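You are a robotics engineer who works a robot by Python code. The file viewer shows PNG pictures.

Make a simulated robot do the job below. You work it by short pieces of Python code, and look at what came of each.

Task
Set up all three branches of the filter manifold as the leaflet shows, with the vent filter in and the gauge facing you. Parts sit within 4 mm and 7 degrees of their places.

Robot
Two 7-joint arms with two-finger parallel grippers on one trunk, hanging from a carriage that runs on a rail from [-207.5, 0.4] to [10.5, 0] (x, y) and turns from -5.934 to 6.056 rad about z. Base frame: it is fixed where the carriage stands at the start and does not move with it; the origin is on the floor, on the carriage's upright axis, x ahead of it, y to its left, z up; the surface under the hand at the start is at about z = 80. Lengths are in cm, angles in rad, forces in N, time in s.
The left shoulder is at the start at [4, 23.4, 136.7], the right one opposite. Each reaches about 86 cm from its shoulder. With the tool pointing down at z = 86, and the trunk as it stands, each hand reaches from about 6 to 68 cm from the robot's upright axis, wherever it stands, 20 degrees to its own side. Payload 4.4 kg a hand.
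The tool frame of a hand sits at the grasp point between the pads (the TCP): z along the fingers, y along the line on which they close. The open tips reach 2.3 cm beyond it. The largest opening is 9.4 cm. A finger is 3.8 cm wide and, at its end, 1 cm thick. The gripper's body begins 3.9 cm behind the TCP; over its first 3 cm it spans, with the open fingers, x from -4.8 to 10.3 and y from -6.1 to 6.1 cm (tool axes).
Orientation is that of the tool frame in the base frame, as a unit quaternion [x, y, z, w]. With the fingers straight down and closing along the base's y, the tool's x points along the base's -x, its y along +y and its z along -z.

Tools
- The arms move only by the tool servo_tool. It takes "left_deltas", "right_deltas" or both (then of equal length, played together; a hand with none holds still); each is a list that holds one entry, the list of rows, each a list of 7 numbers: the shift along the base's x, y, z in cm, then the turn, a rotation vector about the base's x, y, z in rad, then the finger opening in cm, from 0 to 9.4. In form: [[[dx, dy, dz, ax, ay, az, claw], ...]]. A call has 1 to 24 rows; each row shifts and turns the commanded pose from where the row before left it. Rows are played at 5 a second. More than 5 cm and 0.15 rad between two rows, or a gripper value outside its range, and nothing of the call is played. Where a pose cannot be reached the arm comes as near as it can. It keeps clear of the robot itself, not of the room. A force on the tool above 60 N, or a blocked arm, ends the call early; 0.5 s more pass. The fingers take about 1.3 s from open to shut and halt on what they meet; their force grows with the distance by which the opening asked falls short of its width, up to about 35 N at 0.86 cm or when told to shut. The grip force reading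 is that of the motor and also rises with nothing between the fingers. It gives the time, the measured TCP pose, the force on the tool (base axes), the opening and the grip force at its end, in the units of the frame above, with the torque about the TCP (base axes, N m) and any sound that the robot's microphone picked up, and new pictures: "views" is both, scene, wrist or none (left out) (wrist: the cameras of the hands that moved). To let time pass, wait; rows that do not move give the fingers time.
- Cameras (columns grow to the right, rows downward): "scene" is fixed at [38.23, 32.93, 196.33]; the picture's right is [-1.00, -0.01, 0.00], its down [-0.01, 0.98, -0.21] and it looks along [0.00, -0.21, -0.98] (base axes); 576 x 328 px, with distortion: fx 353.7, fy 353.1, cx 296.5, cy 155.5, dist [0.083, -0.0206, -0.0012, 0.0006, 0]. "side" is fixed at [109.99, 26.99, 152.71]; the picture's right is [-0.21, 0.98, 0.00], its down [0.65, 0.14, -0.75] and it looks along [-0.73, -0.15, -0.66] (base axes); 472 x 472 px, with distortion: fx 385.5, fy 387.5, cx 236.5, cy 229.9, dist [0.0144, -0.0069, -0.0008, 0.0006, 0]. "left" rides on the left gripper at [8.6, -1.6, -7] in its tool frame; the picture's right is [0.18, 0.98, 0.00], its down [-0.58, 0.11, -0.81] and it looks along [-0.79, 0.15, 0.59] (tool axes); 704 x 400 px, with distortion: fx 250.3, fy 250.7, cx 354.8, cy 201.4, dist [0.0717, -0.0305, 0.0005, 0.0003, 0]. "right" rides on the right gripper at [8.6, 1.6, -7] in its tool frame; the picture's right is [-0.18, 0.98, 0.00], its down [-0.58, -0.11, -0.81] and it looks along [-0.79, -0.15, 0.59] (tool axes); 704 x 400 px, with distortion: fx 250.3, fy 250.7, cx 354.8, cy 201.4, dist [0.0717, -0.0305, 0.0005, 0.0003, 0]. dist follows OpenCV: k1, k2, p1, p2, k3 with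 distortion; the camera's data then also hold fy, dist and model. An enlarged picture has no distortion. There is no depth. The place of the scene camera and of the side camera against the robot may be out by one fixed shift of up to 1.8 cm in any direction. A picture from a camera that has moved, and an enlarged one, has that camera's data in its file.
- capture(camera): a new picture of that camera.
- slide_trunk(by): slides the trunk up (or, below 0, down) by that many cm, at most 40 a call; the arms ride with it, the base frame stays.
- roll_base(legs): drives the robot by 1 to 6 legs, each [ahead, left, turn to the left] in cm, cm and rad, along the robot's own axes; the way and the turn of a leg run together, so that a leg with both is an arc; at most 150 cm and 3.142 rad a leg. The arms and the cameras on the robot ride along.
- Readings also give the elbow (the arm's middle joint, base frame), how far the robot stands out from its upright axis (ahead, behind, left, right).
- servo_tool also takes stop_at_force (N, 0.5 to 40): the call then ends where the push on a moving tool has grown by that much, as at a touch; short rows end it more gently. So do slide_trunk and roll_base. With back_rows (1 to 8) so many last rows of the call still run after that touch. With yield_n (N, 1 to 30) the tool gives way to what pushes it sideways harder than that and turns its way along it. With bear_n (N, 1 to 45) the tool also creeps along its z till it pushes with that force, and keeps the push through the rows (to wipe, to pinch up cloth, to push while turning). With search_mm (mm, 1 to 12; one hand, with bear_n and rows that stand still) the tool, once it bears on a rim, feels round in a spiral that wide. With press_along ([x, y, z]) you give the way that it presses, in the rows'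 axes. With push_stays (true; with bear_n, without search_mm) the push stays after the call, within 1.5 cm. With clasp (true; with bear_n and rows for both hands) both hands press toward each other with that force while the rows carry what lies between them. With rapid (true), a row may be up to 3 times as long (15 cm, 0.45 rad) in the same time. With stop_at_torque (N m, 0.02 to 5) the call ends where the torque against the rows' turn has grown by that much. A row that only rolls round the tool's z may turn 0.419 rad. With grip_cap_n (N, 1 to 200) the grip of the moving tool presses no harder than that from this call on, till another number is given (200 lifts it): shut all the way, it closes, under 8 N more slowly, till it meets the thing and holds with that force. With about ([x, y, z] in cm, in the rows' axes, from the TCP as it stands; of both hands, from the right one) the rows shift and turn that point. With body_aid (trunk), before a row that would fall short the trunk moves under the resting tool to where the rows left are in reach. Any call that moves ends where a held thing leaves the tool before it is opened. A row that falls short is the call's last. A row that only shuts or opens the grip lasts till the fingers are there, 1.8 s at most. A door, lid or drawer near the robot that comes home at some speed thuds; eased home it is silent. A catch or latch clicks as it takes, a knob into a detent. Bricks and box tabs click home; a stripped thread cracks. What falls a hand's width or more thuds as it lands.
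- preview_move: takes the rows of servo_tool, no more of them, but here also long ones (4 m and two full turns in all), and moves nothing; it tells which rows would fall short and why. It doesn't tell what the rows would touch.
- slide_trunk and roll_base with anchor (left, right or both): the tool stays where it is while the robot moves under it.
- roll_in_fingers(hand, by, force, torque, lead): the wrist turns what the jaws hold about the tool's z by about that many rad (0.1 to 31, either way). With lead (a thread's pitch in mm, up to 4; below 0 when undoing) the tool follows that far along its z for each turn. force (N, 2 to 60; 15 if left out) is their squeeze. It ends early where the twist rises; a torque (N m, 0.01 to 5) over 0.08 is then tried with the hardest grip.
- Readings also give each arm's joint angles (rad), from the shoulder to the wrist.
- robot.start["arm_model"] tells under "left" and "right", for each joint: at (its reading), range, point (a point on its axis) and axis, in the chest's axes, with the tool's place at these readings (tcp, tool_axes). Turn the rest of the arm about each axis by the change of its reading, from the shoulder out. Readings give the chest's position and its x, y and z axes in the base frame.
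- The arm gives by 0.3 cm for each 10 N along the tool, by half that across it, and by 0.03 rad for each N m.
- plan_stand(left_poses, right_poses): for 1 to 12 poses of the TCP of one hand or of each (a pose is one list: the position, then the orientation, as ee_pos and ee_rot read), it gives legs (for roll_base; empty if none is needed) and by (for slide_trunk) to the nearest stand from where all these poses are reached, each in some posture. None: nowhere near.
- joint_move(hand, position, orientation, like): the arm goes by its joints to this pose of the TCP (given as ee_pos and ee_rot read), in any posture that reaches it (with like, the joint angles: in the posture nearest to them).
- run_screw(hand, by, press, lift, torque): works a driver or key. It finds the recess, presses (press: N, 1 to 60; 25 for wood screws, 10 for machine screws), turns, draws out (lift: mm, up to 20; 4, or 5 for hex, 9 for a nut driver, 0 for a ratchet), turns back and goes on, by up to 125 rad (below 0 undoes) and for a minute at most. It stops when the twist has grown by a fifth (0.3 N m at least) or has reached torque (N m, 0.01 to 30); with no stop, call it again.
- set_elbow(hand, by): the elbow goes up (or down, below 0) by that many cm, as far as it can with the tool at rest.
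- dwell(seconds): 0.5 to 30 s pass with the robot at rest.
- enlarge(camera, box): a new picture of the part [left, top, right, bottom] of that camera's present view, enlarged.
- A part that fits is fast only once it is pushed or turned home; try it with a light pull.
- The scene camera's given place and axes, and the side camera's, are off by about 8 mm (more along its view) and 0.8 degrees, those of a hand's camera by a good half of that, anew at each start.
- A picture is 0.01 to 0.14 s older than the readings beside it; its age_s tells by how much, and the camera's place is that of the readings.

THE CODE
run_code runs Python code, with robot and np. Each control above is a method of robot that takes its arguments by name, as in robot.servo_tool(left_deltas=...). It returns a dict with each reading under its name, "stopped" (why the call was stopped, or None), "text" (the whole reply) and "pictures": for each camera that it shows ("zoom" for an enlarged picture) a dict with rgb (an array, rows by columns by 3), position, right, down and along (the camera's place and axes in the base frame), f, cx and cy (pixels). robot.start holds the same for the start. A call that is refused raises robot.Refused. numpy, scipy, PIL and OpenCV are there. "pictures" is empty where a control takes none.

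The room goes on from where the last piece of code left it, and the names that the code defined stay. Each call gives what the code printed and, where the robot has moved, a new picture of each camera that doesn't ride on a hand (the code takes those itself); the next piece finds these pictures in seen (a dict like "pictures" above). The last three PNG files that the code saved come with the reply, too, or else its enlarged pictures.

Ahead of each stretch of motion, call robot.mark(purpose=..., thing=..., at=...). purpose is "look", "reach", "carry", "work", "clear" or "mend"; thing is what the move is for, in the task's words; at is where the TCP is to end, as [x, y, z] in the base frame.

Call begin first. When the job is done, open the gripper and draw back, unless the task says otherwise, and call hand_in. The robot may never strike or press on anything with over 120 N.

Request:
begin()

```text
The code runs in /workdir/runs/start0.
t: 0.0
left_ee_pos: [52.81, 30.69, 115.53]
left_ee_rot: [0.0, 1.0, 0.0, 0.001]
left_contact_force: [0.0, 0.6, 0.1]
left_wrist_torque: [-0.02, 0.0, -0.01]
left_width: 9.4
left_gripper_force: 0.0
left_joint angles: [0.852, 0.744, -0.653, 1.763, 1.1, -1.997, 0.674]
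left_elbow: [27.0, 47.48, 119.75]
right_ee_pos: [61.03, -11.69, 118.61]
right_ee_rot: [0.0, 1.0, 0.0, 0.0]
right_contact_force: [-0.5, 1.1, -0.6]
right_wrist_torque: [-0.02, 0.02, -0.01]
right_width: 9.39
right_gripper_force: 0.0
right_joint angles: [1.121, 0.274, -0.833, 1.372, 0.967, -2.011, 0.791]
right_elbow: [37.83, -31.63, 122.5]
trunk travel left (down, up): [-50.4, 26.6]
robot x, y, heading: [-0.0, 0.43, 0.003]
stands out: [66.5, 9.4, 55.8, 39.7]
chest position: [-0.04, 0.03, 136.68]
chest axes: [[1.0, 0.0, 0.0], [0.0, 1.0, 0.0], [0.0, 0.0, 1.0]]
at 0 s; pictures: scene, side
```

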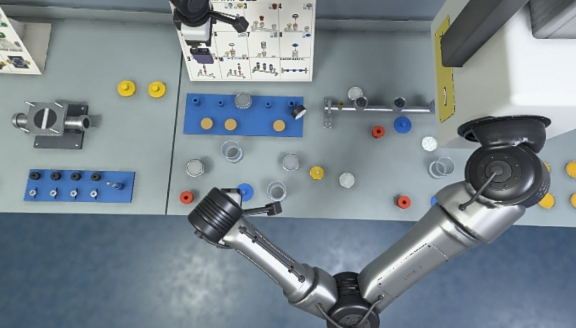

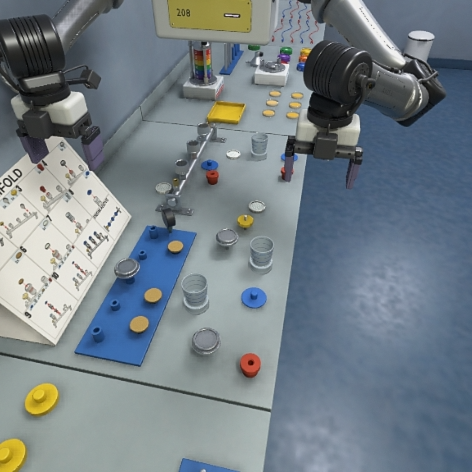

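```python
import numpy as np, cv2
from PIL import Image
def save(p,name):
    Image.fromarray(np.asarray(p['rgb']).astype(np.uint8)).save(name)
print(robot.start.keys())
for c in ['left','right']:
    r=robot.capture(camera=c)
    print(r['pictures'].keys())
    for k,p in r['pictures'].items():
        print(k,{a:b for a,b in p.items() if a!='rgb'})
        save(p,f'{c}.png')
r=robot.enlarge(camera='scene',box=[170,0,330,90]); save(r['pictures']['zoom'],'z1.png')
print({a:b for a,b in r['pictures']['zoom'].items() if a!='rgb'}, r['pictures']['zoom']['rgb'].shape)
print(robot.start['arm_model'])
```

```text
dict_keys(['stopped', 'text', 't', 'left_ee_pos', 'left_ee_rot', 'left_contact_force', 'left_wrist_torque', 'left_width', 'left_gripper_force', 'left_joint angles', 'left_elbow', 'right_ee_pos', 'right_ee_rot', 'right_contact_force', 'right_wrist_torque', 'right_width', 'right_gripper_force', 'right_joint angles', 'right_elbow', 'trunk travel left (down, up)', 'robot x, y, heading', 'stands out', 'chest position', 'chest axes', 'pictures', 'arm_model'])
dict_keys(['left'])
left {'position': array([ 44.15,  29.26, 122.51]), 'right': array([-1.835e-01,  9.831e-01, -5.000e-04]), 'down': array([0.5817, 0.1089, 0.8061]), 'along': array([ 0.7925,  0.1476, -0.5918]), 'f': 250.3, 'cx': 354.8, 'cy': 201.4, 'fy': 250.7, 'dist': array([ 0.0717, -0.0305,  0.0005,  0.0003,  0.    ]), 'model': 'radial', 'age_s': 0.041}
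dict_keys(['right'])
right {'position': array([ 52.43, -10.19, 125.61]), 'right': array([ 1.830e-01,  9.831e-01, -1.000e-04]), 'down': array([ 0.5816, -0.1082,  0.8063]), 'along': array([ 0.7926, -0.1476, -0.5916]), 'f': 250.3, 'cx': 354.8, 'cy': 201.4, 'fy': 250.7, 'dist': array([ 0.0717, -0.0305,  0.0005,  0.0003,  0.    ]), 'model': 'radial', 'age_s': 0.032}
{'position': array([ 38.23,  32.93, 196.33]), 'right': array([-1.    , -0.0058,  0.    ]), 'down': array([-0.0057,  0.9786, -0.2055]), 'along': array([ 0.0012, -0.2055, -0.9787]), 'f': 1286.8, 'cx': 454.5, 'cy': 559.4, 'age_s': 0.046} (326, 576, 3)
{'left': {'at': [0.85207, 0.74299, -0.65363, 1.76208, 1.09903, -1.99648, 0.67387], 'range': [[-1.15192, 2.96706], [-0.40143, 2.56563], [-2.56563, 2.56563], [0.03491, 2.51327], [-2.86234, 2.86234], [-2.00713, 2.00713], [-3.00197, 3.00197]], 'point': [[4.0, 16.14, 0.0], [4.0, 23.43, 0.0], [10.23, 31.03, -5.45], [27.36, 47.37, -17.14], [36.97, 43.26, -14.13], [52.73, 30.68, -4.99], [52.73, 30.68, -10.49]], 'axis': [[0.0, -1.0, 0.0], [0.6584, 0.0, 0.7527], [-0.5544, -0.6764, 0.4849], [0.0039, -0.5847, -0.8112], [-0.7117, 0.5682, -0.413], [-0.6239, -0.7815, 0.0], [0.0, 0.0, 1.0]], 'slides': [False, False, False, False, False, False, False], 'tcp': [52.73, 30.68, -21.19], 'tool_axes': [[-1.0, -0.0002, 0.0], [-0.0002, 1.0, 0.0], [0.0, 0.0, -1.0]]}, 'right': {'at': [1.1198, 0.27471, -0.832, 1.37113, 0.96639, -2.0101, 0.79063], 'range': [[-1.15192, 2.96706], [-0.40143, 2.56563], [-2.56563, 2.56563], [0.03491, 2.51327], [-2.86234, 2.86234], [-2.00713, 2.00713], [-3.00197, 3.00197]], 'point': [[4.0, -16.14, 0.0], [4.0, -23.44, 0.0], [13.73, -26.48, -4.71], [37.93, -31.37, -14.09], [46.92, -25.94, -11.26], [61.0, -11.69, -1.85], [61.0, -11.69, -7.35]], 'axis': [[0.0, -1.0, 0.0], [-0.4358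, 0.0, -0.9], [0.8663, -0.2712, -0.4195], [0.1578, -0.6482, 0.745], [0.6364, 0.6436, 0.4252], [0.7109, -0.7033, 0.0004], [0.0002, -0.0004, -1.0]], 'slides': [False, False, False, False, False, False, False], 'tcp': [61.01, -11.7, -18.05], 'tool_axes': [[-1.0, -0.0002, -0.0002], [-0.0002, 1.0, -0.0004], [0.0002, -0.0004, -1.0]]}}
at 0 s; pictures: left.png, right.png, z1.png
```

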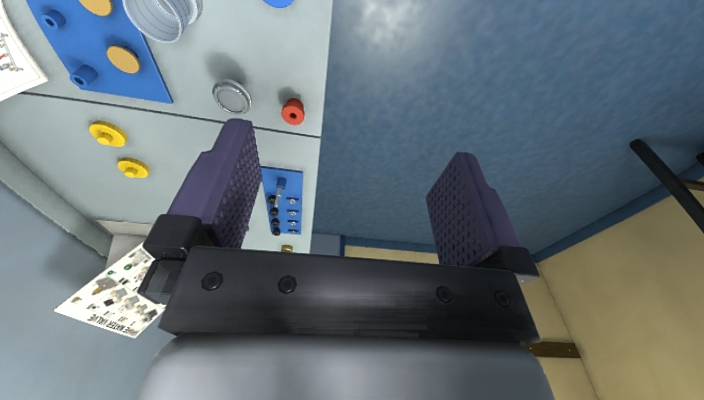

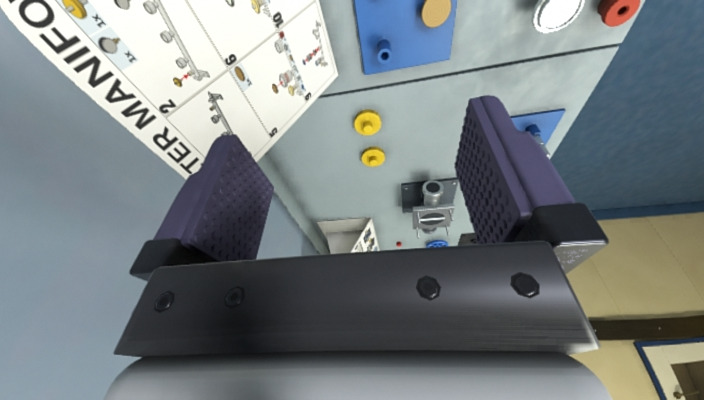

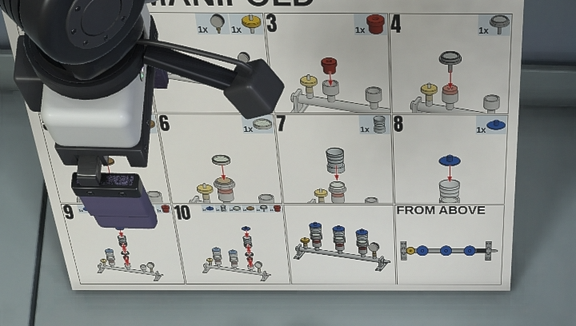

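```python
def zoom(cam,box,name,scale=1):
    r=robot.enlarge(camera=cam,box=box); p=r['pictures']['zoom']
    im=Image.fromarray(np.asarray(p['rgb']).astype(np.uint8))
    if scale!=1: im=im.resize((int(im.width*scale),int(im.height*scale)),Image.LANCZOS)
    im.save(name); return p
zoom('scene',[230,0,320,50],'z1.png',2)
zoom('scene',[230,35,320,85],'z2.png',2)
zoom('scene',[175,35,265,85],'z3.png',2)
```

```text
at 0 s; pictures: z1.png, z2.png, z3.png
```

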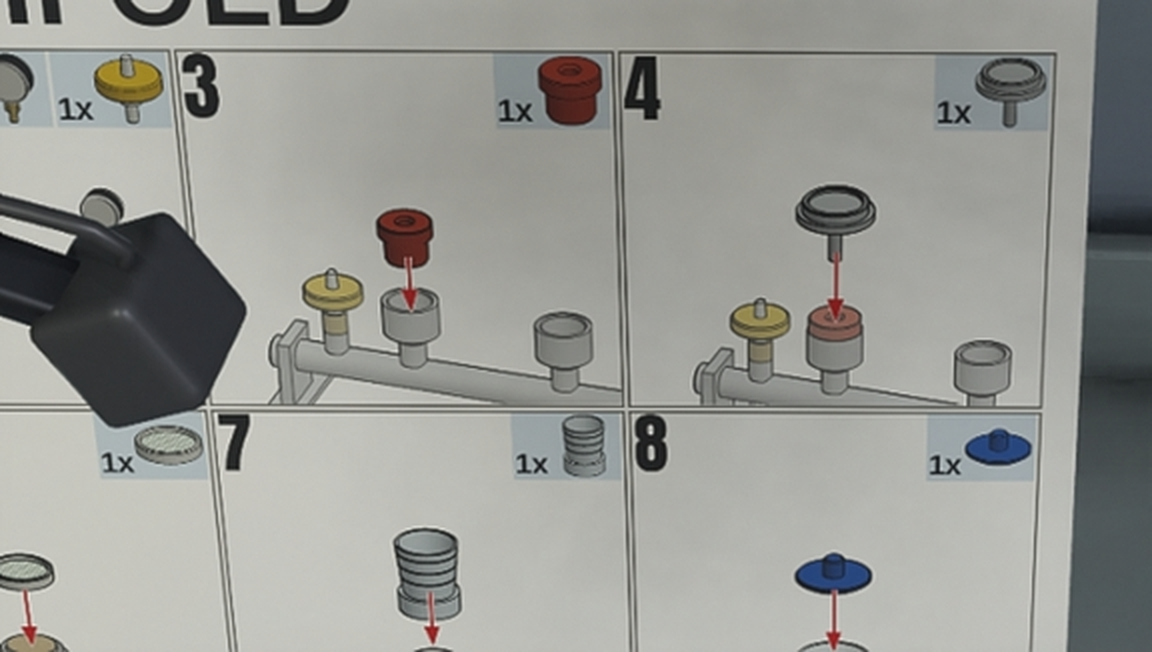

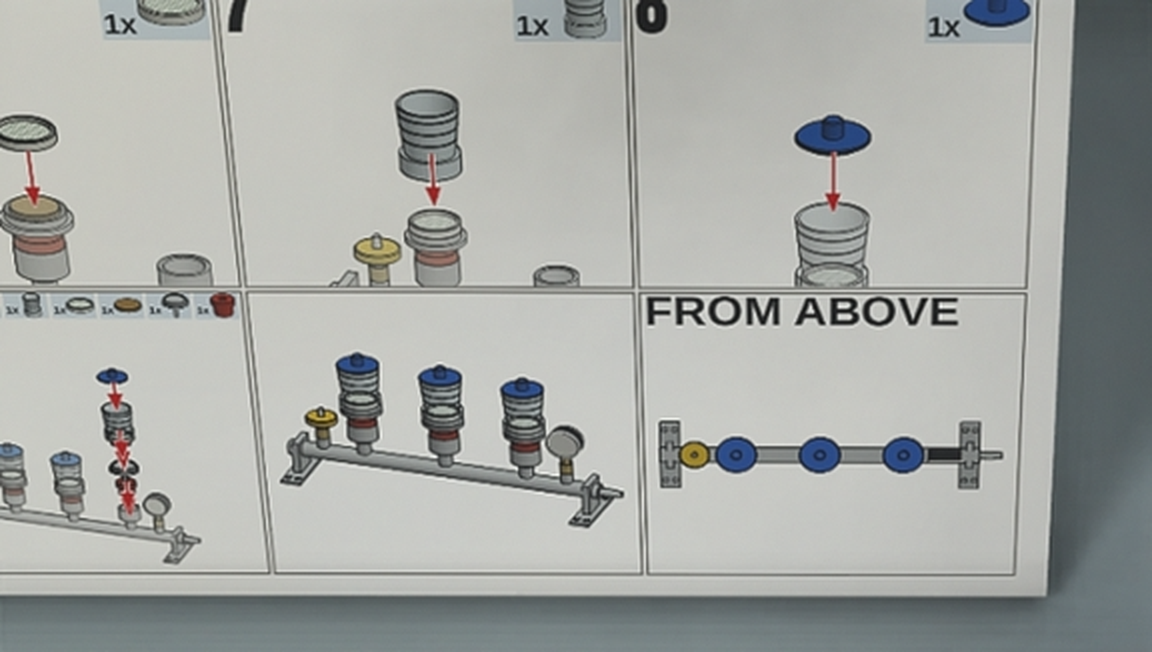

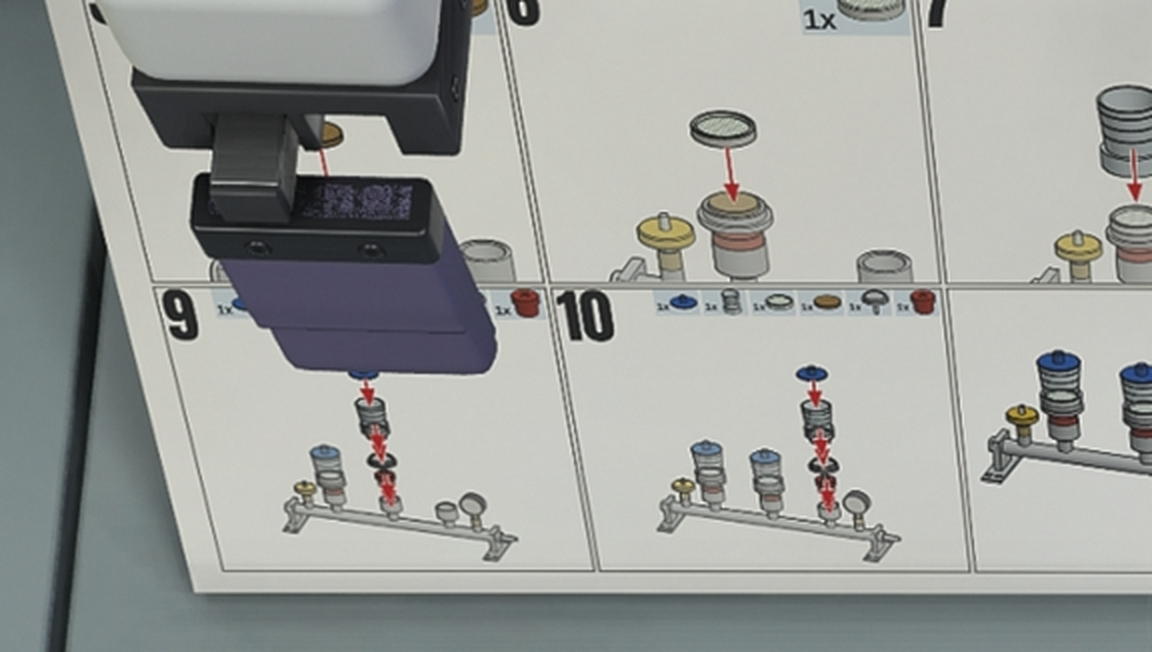

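```python
zoom('side',[0,130,140,270],'z1.png',2)
zoom('side',[0,220,120,340],'z2.png',2)
p=zoom('right',[20,0,340,180],'z3.png',1.5)
im=Image.open('z3.png').rotate(180); im.save('z3.png')
```

```text
at 0 s; pictures: z1.png, z2.png, z3.png
```

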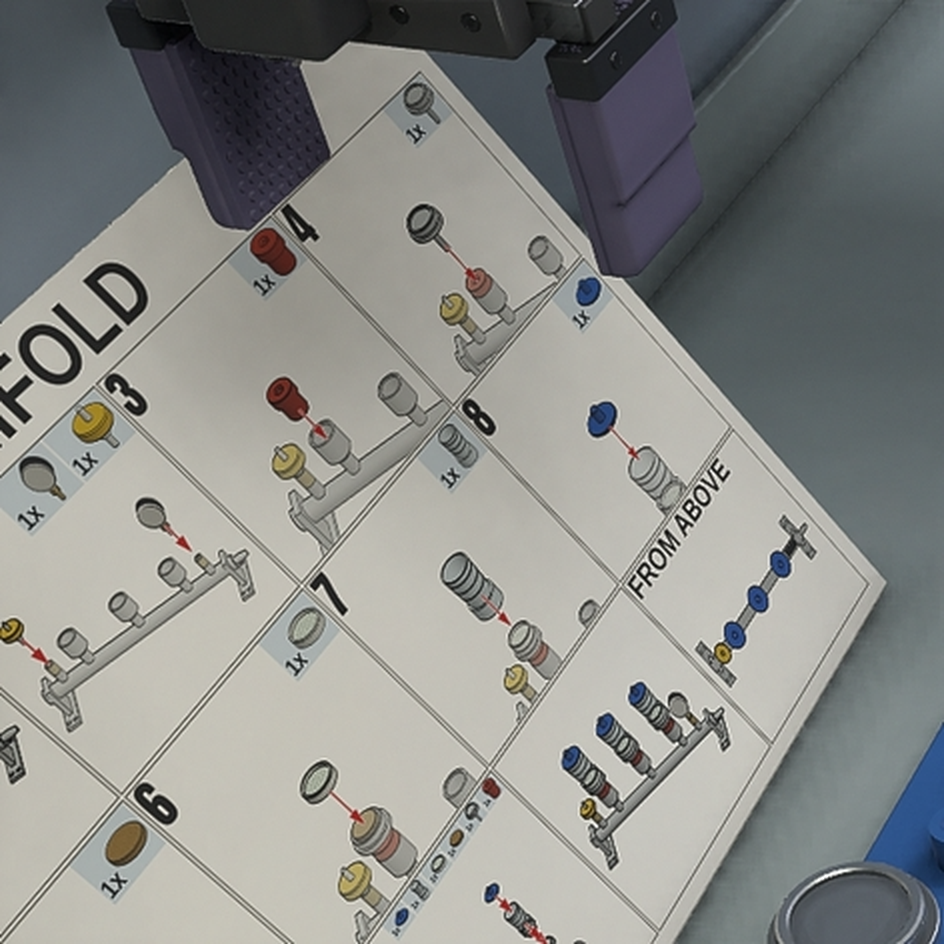

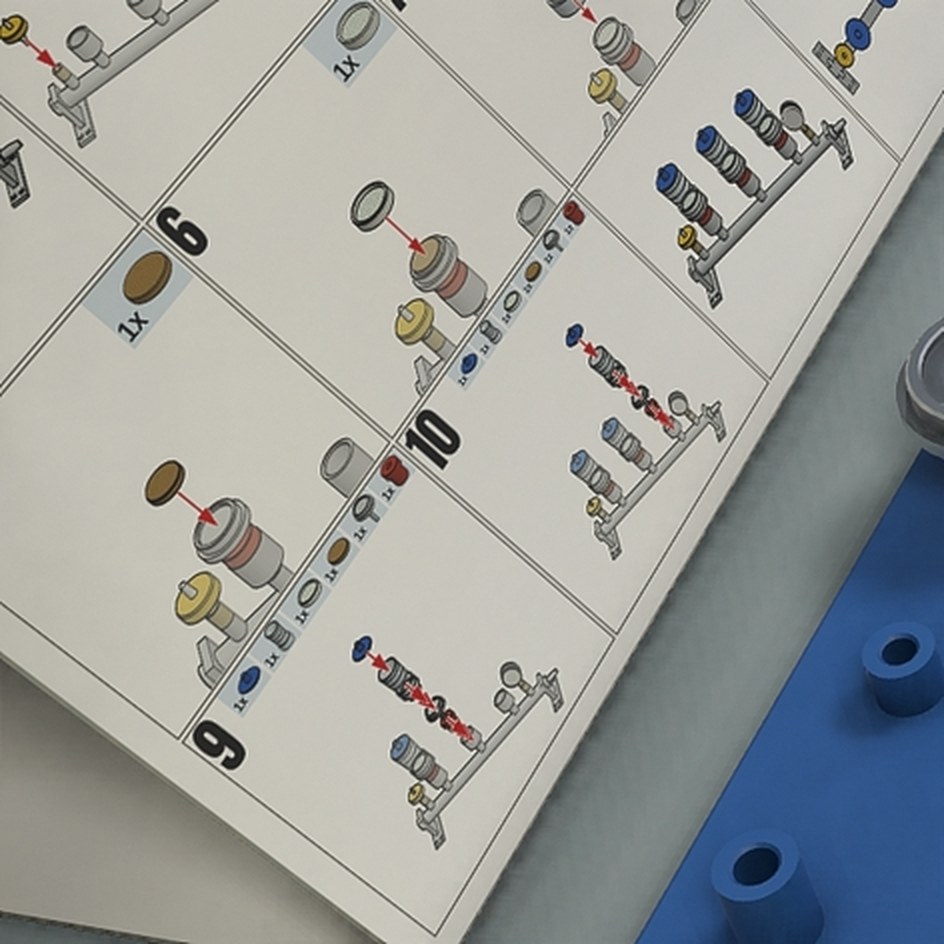

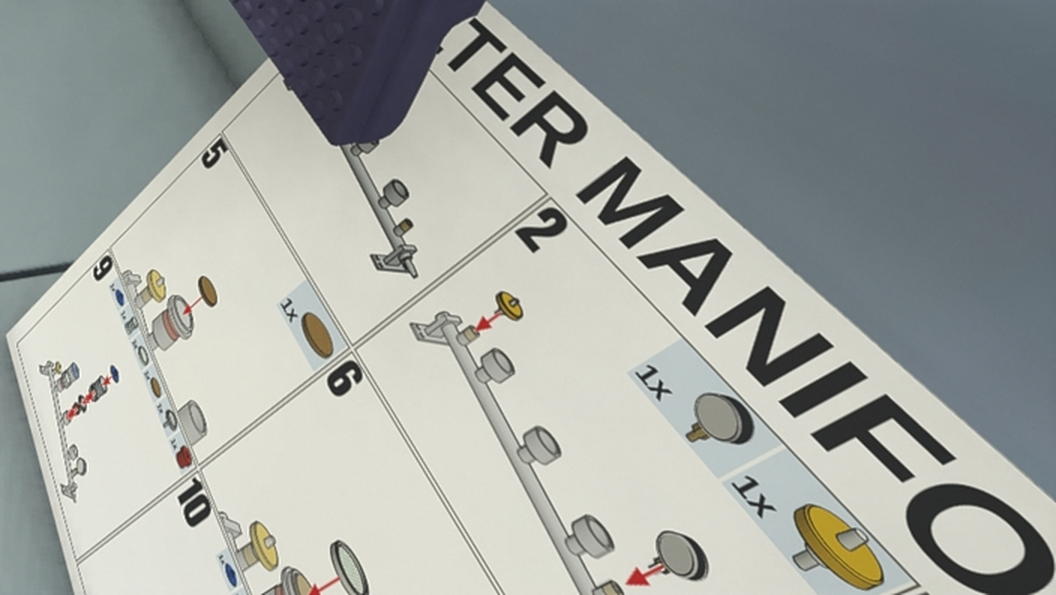

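```python
zoom('scene',[170,80,330,215],'z1.png',2)
zoom('scene',[300,80,460,215],'z2.png',2)
zoom('side',[130,110,310,290],'z3.png',2)
```

```text
at 0 s; pictures: z1.png, z2.png, z3.png
```

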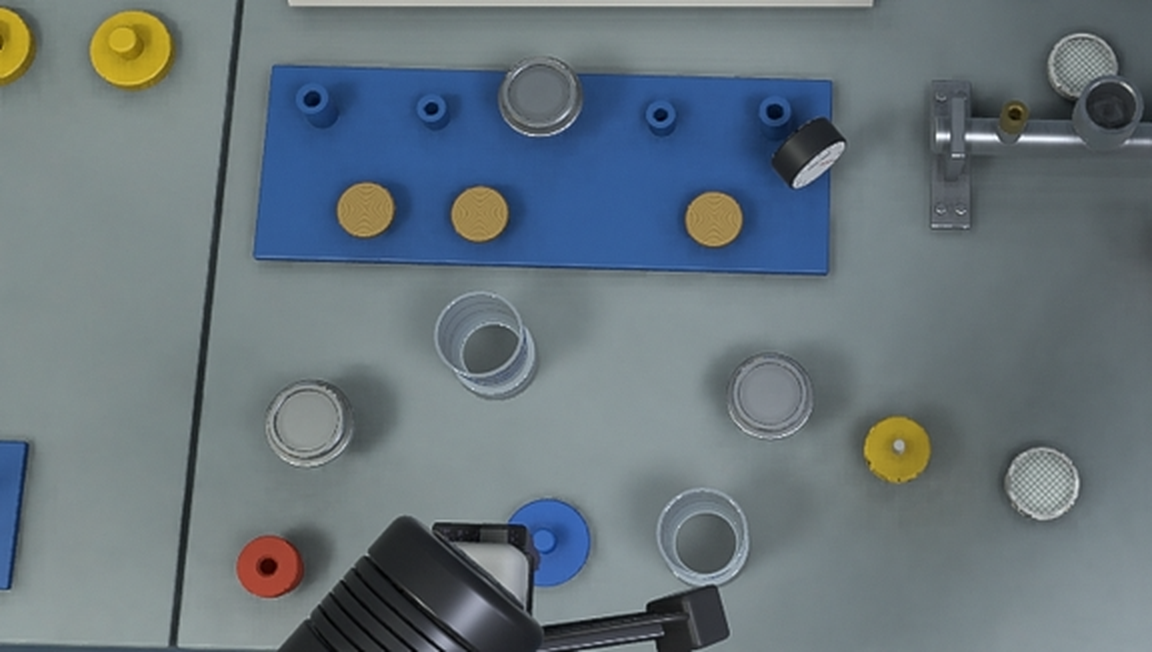

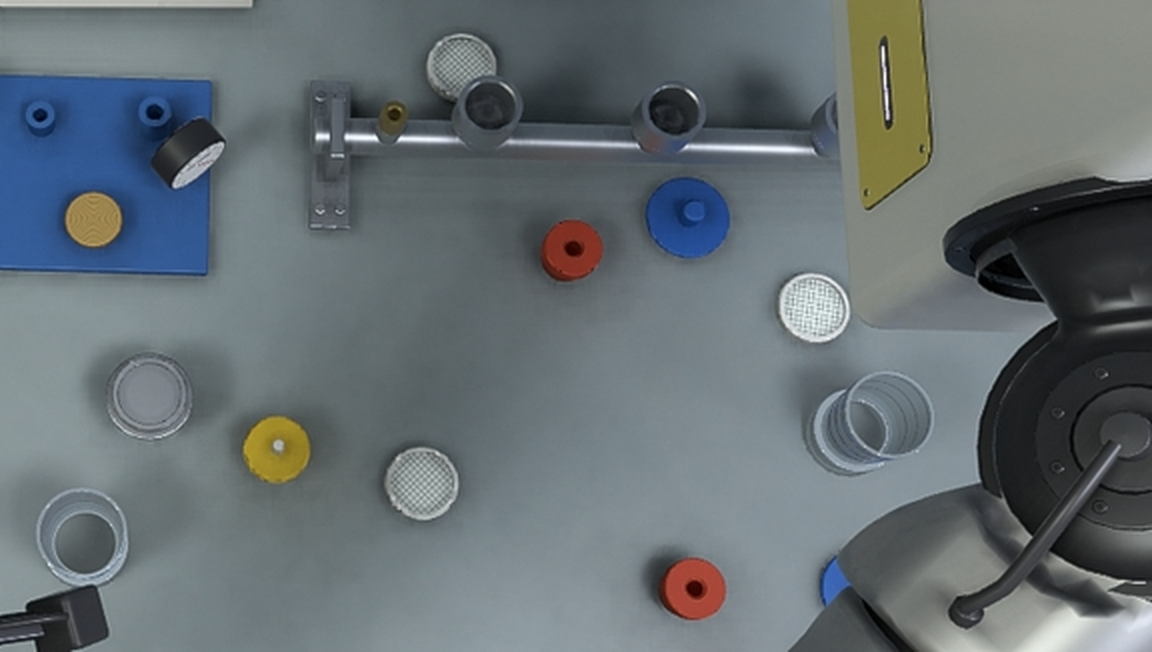

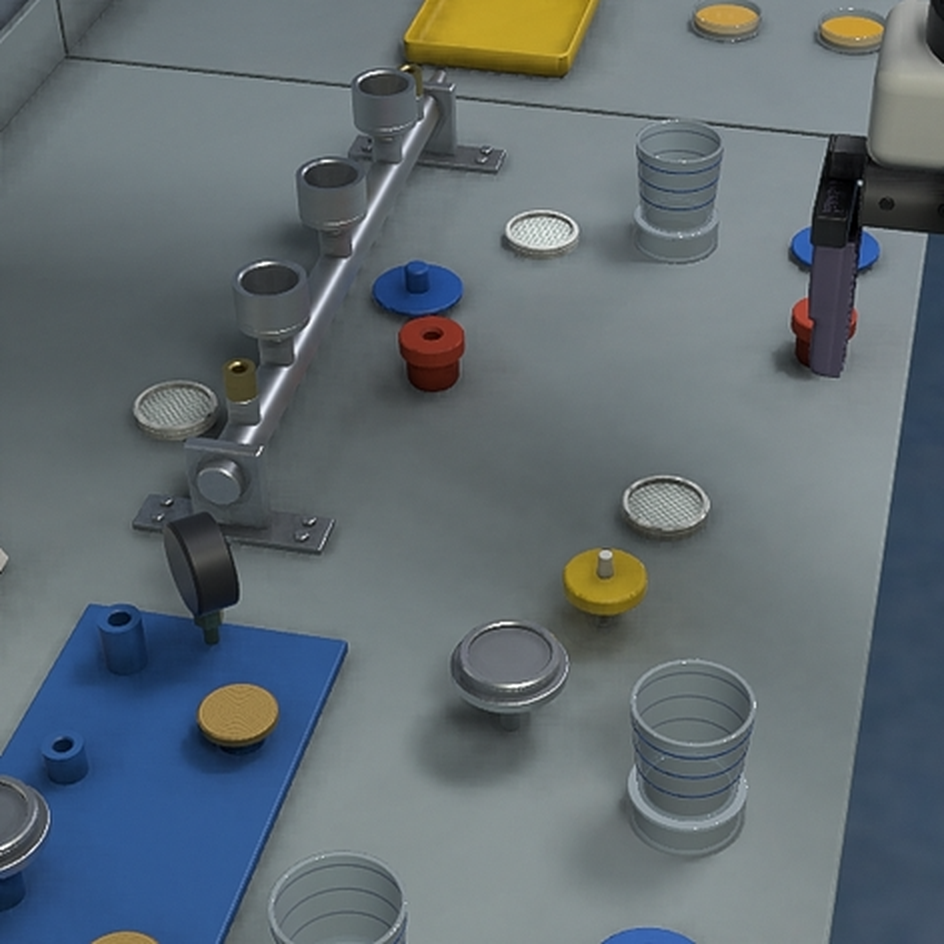

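```python
import time, pickle, os
from scipy.spatial.transform import Rotation as Rot
from scipy.optimize import least_squares
S0=robot.start['pictures']
for k,p in S0.items(): print(k,{a:b for a,b in p.items() if a!='rgb'})
# full 6x mosaics (undistorted), built from tiles
def mosaic(cam,x0,y0,x1,y1,tw,th,K=6):
    p0=S0[cam]; f=p0['f']*K; cx=p0['cx']*K; cy=p0['cy']*K
    H,W=p0['rgb'].shape[:2]
    out=np.zeros((H*K,W*K,3),np.uint8)
    for y in range(y0,y1,th-6):
        for x in range(x0,x1,tw-6):
            xx=min(x,W-tw); yy=min(y,H-th)
            z=robot.enlarge(camera=cam,box=[xx,yy,xx+tw,yy+th])['pictures']['zoom']
            s=f/z['f']
            M=np.array([[s,0,cx-s*z['cx']],[0,s,cy-s*z['cy']]])
            w=cv2.warpAffine(np.asarray(z['rgb']).astype(np.uint8),M,(W*K,H*K),flags=cv2.INTER_CUBIC)
            m=cv2.warpAffine(np.ones(z['rgb'].shape[:2],np.uint8),M,(W*K,H*K),flags=cv2.INTER_NEAREST)
            m=cv2.erode(m,np.ones((5,5),np.uint8))>0
            out[m]=w[m]
    return dict(rgb=out,f=f,cx=cx,cy=cy,position=z['position'],right=z['right'],down=z['down'],along=z['along']),z
t=time.time()
MS,z=mosaic('scene',150,0,470,225,96,54); print(z['rgb'].shape,z['f'],z['cx'],z['cy'],time.time()-t)
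MD,z=mosaic('side',0,40,380,400,78,78); print(z['rgb'].shape,z['f'],z['cx'],z['cy'],time.time()-t)
Image.fromarray(MS['rgb'][0:1400,900:2900]).save('z1.png')
Image.fromarray(MD['rgb'][600:2400,400:1900]).save('z2.png')
```

```text
scene {'position': array([ 38.23,  32.93, 196.33]), 'right': array([-1.    , -0.0058,  0.    ]), 'down': array([-0.0057,  0.9786, -0.2055]), 'along': array([ 0.0012, -0.2055, -0.9787]), 'f': 353.7, 'cx': 296.5, 'cy': 155.5, 'fy': 353.1, 'dist': array([ 0.083 , -0.0206, -0.0012,  0.0006,  0.    ]), 'model': 'radial', 'age_s': 0.046}
right {'position': array([ 52.43, -10.19, 125.61]), 'right': array([ 1.830e-01,  9.831e-01, -1.000e-04]), 'down': array([ 0.5816, -0.1082,  0.8063]), 'along': array([ 0.7926, -0.1476, -0.5916]), 'f': 250.3, 'cx': 354.8, 'cy': 201.4, 'fy': 250.7, 'dist': array([ 0.0717, -0.0305,  0.0005,  0.0003,  0.    ]), 'model': 'radial', 'age_s': 0.032}
left {'position': array([ 44.15,  29.26, 122.51]), 'right': array([-1.835e-01,  9.831e-01, -5.000e-04]), 'down': array([0.5817, 0.1089, 0.8061]), 'along': array([ 0.7925,  0.1476, -0.5918]), 'f': 250.3, 'cx': 354.8, 'cy': 201.4, 'fy': 250.7, 'dist': array([ 0.0717, -0.0305,  0.0005,  0.0003,  0.    ]), 'model': 'radial', 'age_s': 0.041}
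side {'position': array([109.99,  26.99, 152.71]), 'right': array([-0.2061,  0.9785,  0.    ]), 'down': array([ 0.6487,  0.1366, -0.7487]), 'along': array([-0.7326, -0.1543, -0.6629]), 'f': 385.5, 'cx': 236.5, 'cy': 229.9, 'fy': 387.5, 'dist': array([ 0.0144, -0.0069, -0.0008,  0.0006,  0.    ]), 'model': 'radial', 'age_s': 0.019}
(326, 576, 3) 2148.6 -729.7 -217.0 22.5980281829834
(472, 472, 3) 2346.7 -748.8 -591.9 60.54687809944153
at 0 s; pictures: z1.png, z2.png
```

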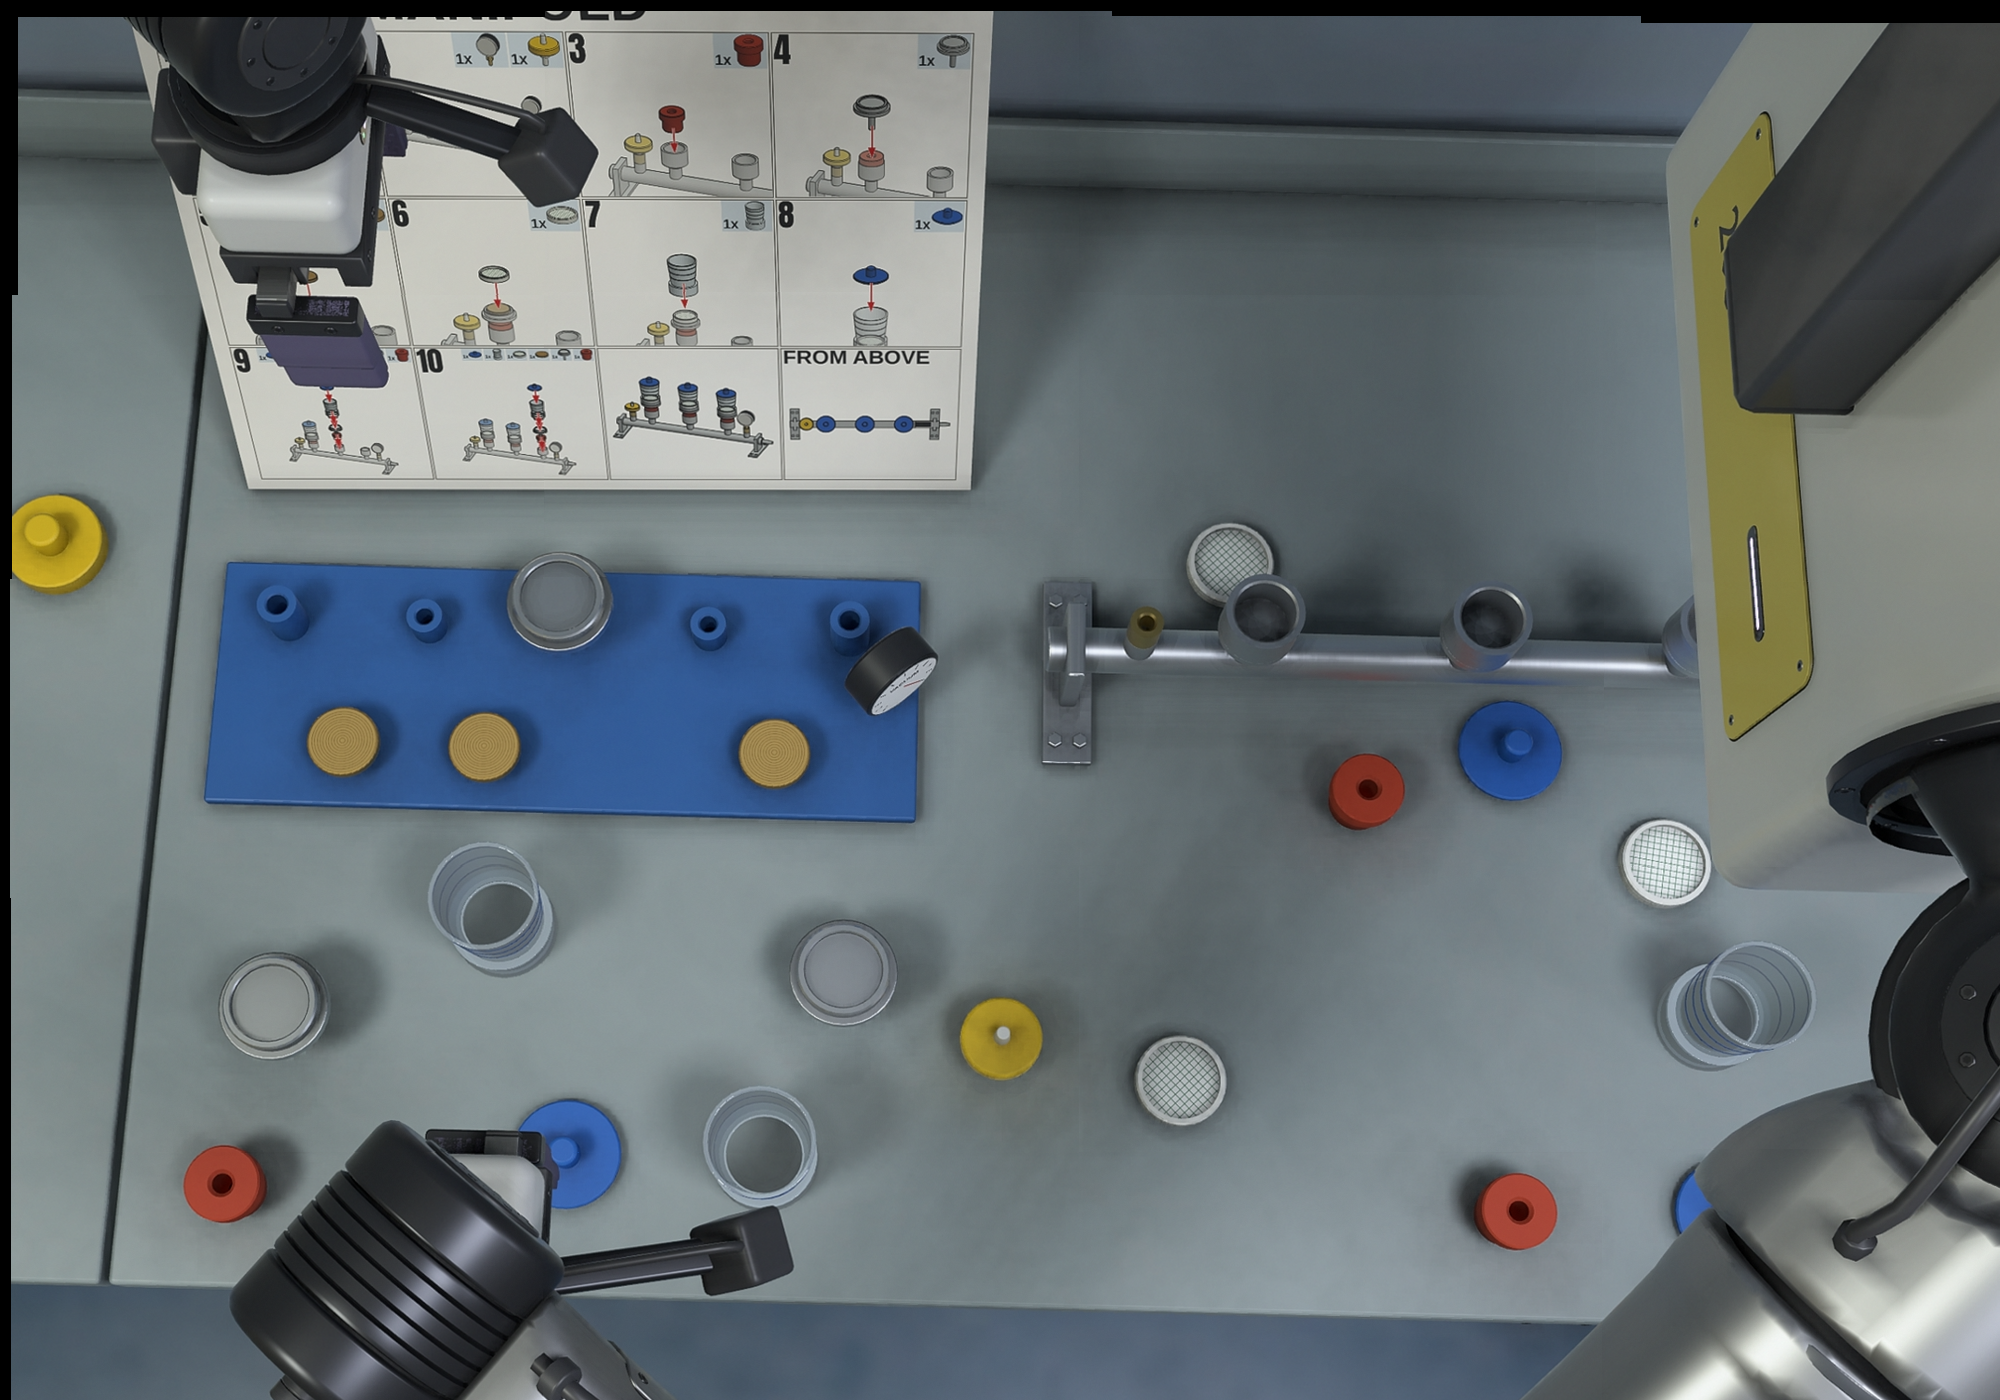

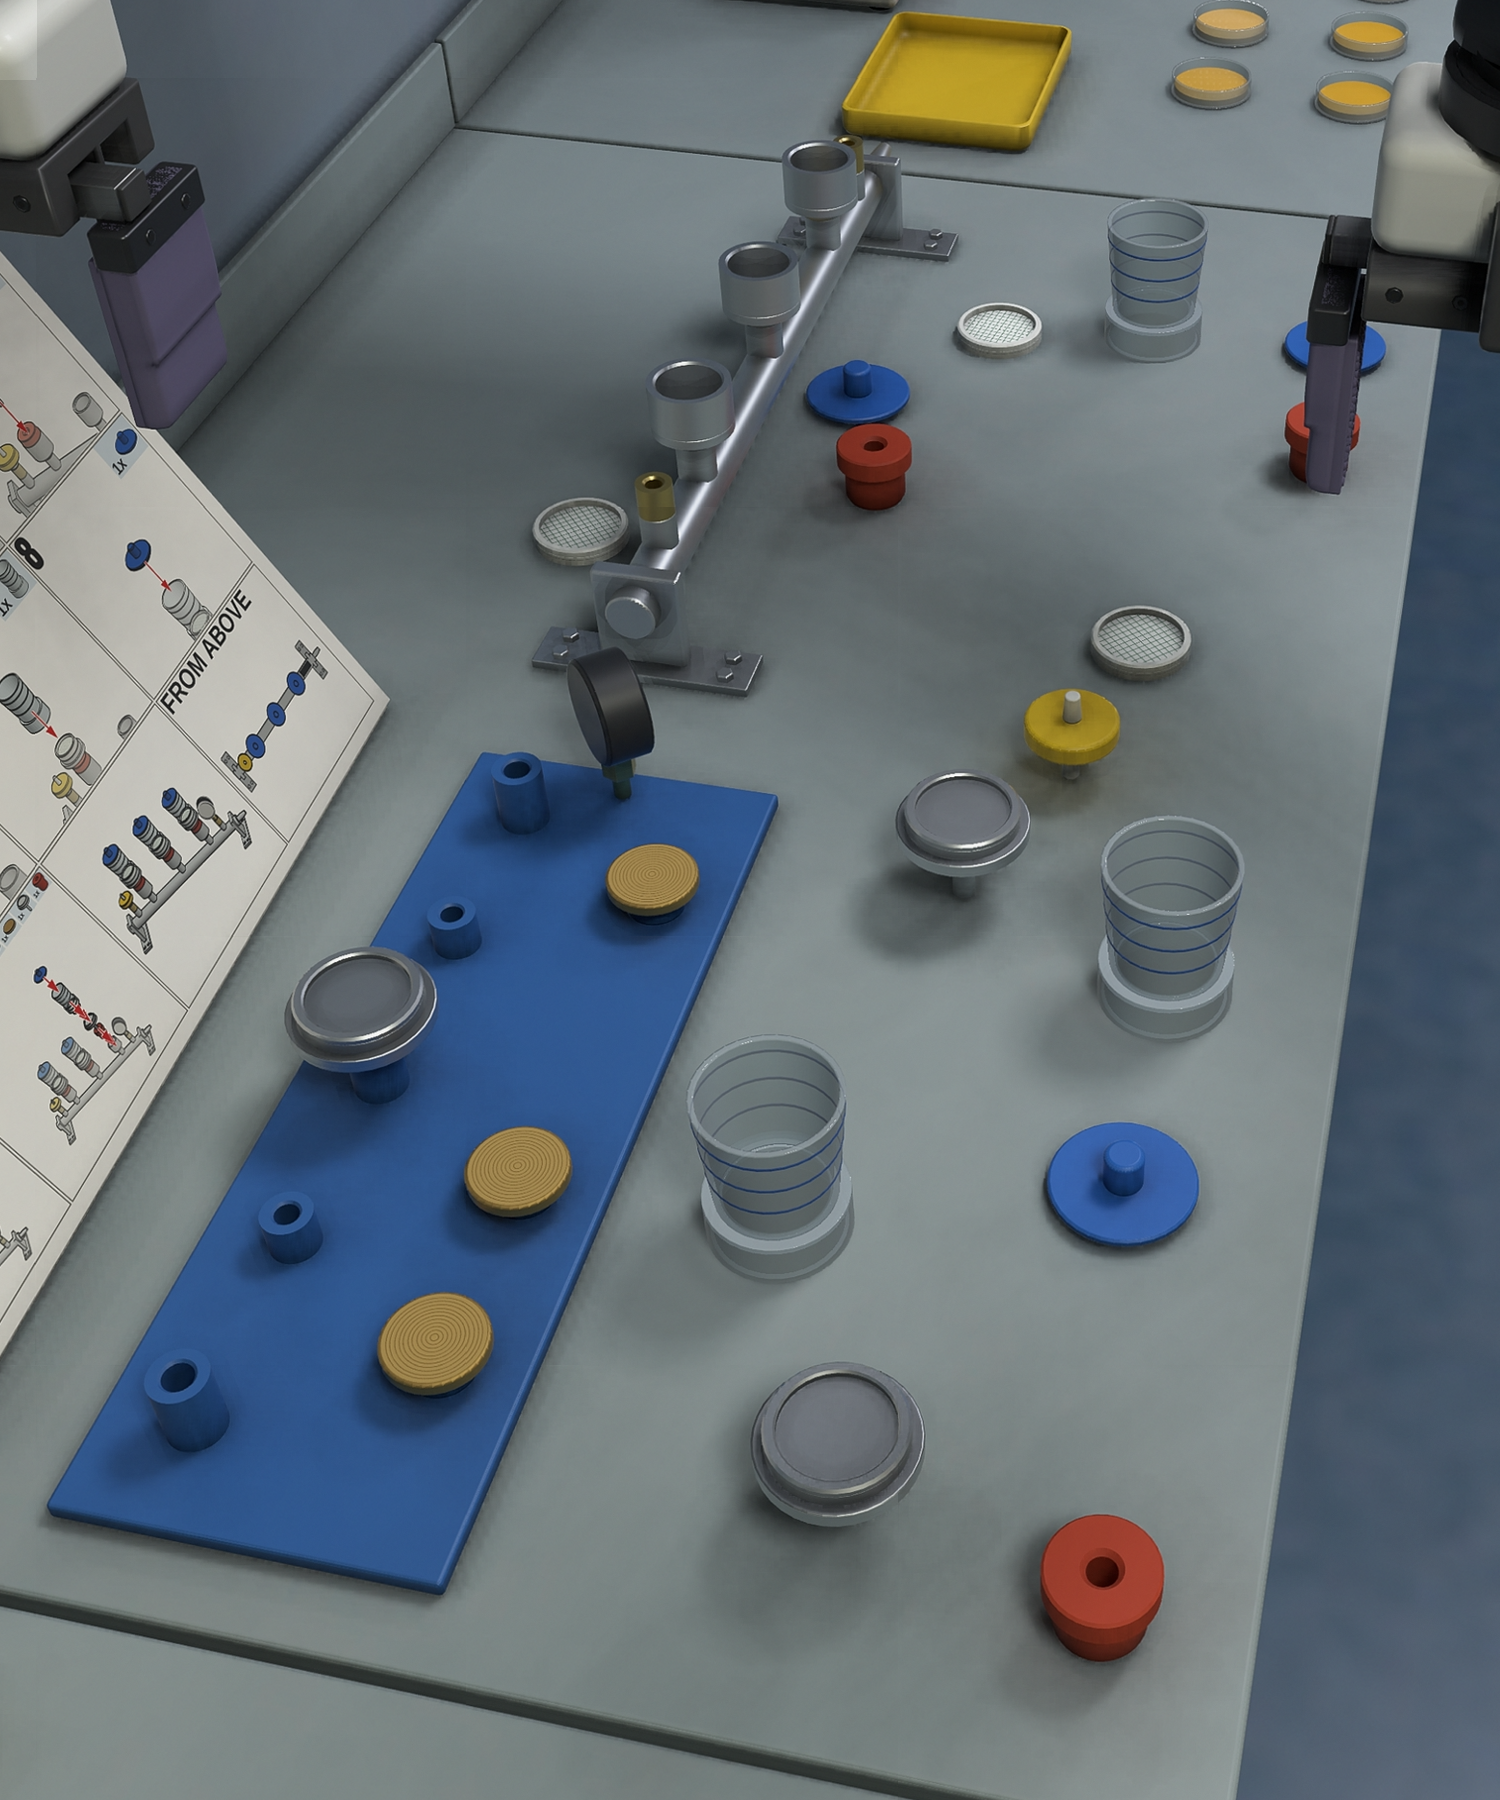

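```python
def mosaic(cam,x0,y0,x1,y1,tw,th,K=6):
    p0=S0[cam]; f=p0['f']*K; cx=p0['cx']*K; cy=p0['cy']*K
    H,W=p0['rgb'].shape[:2]
    out=np.zeros((H*K,W*K,3),np.uint8)
    for y in range(y0,y1-8,th-8):
        for x in range(x0,x1-8,tw-8):
            xx=min(x,W-tw); yy=min(y,H-th)
            z=robot.enlarge(camera=cam,box=[xx,yy,xx+tw,yy+th])['pictures']['zoom']
            s=f/z['f']
            M=np.array([[s,0,cx-s*z['cx']],[0,s,cy-s*z['cy']]])
            w=cv2.warpAffine(np.asarray(z['rgb']).astype(np.uint8),M,(W*K,H*K),flags=cv2.INTER_CUBIC)
            m=cv2.warpAffine(np.ones(z['rgb'].shape[:2],np.uint8),M,(W*K,H*K),flags=cv2.INTER_NEAREST)
            m=cv2.erode(m,np.ones((5,5),np.uint8))>0
            out[m]=w[m]
    return dict(rgb=out,f=f,cx=cx,cy=cy,position=z['position'],right=z['right'],down=z['down'],along=z['along']),z
t=time.time()
ML,z=mosaic('left',0,0,560,290,176,100,4); print(z['rgb'].shape,z['f'],z['cx'],z['cy'],time.time()-t)
MR,z=mosaic('right',130,0,680,290,176,100,4); print(z['rgb'].shape,z['f'],z['cx'],z['cy'],time.time()-t)
Image.fromarray(ML['rgb'][0:1200,0:2200]).save('z1.png')
Image.fromarray(MR['rgb'][0:1200,600:2800]).save('z2.png')
Image.fromarray(MS['rgb'][0:1400,900:2900]).save('ms.png')
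pickle.dump((MS,MD,ML,MR),open('mos0.pkl','wb'))
os.remove('ms.png')
```

```text
(397, 704, 3) 997.4 -570.7 -284.7 17.689858436584473
(397, 704, 3) 952.1 -633.0 -270.6 35.68987011909485
at 0 s; pictures: none, as the robot has not moved
```

```python
Image.fromarray(ML['rgb'][0:1200,0:2000]).save('z1.png')
Image.fromarray(MR['rgb'][0:1200,800:2800]).save('z2.png')
print(os.getcwd())
```

```text
/workdir/runs/start0
at 0 s; pictures: z1.png, z2.png
```

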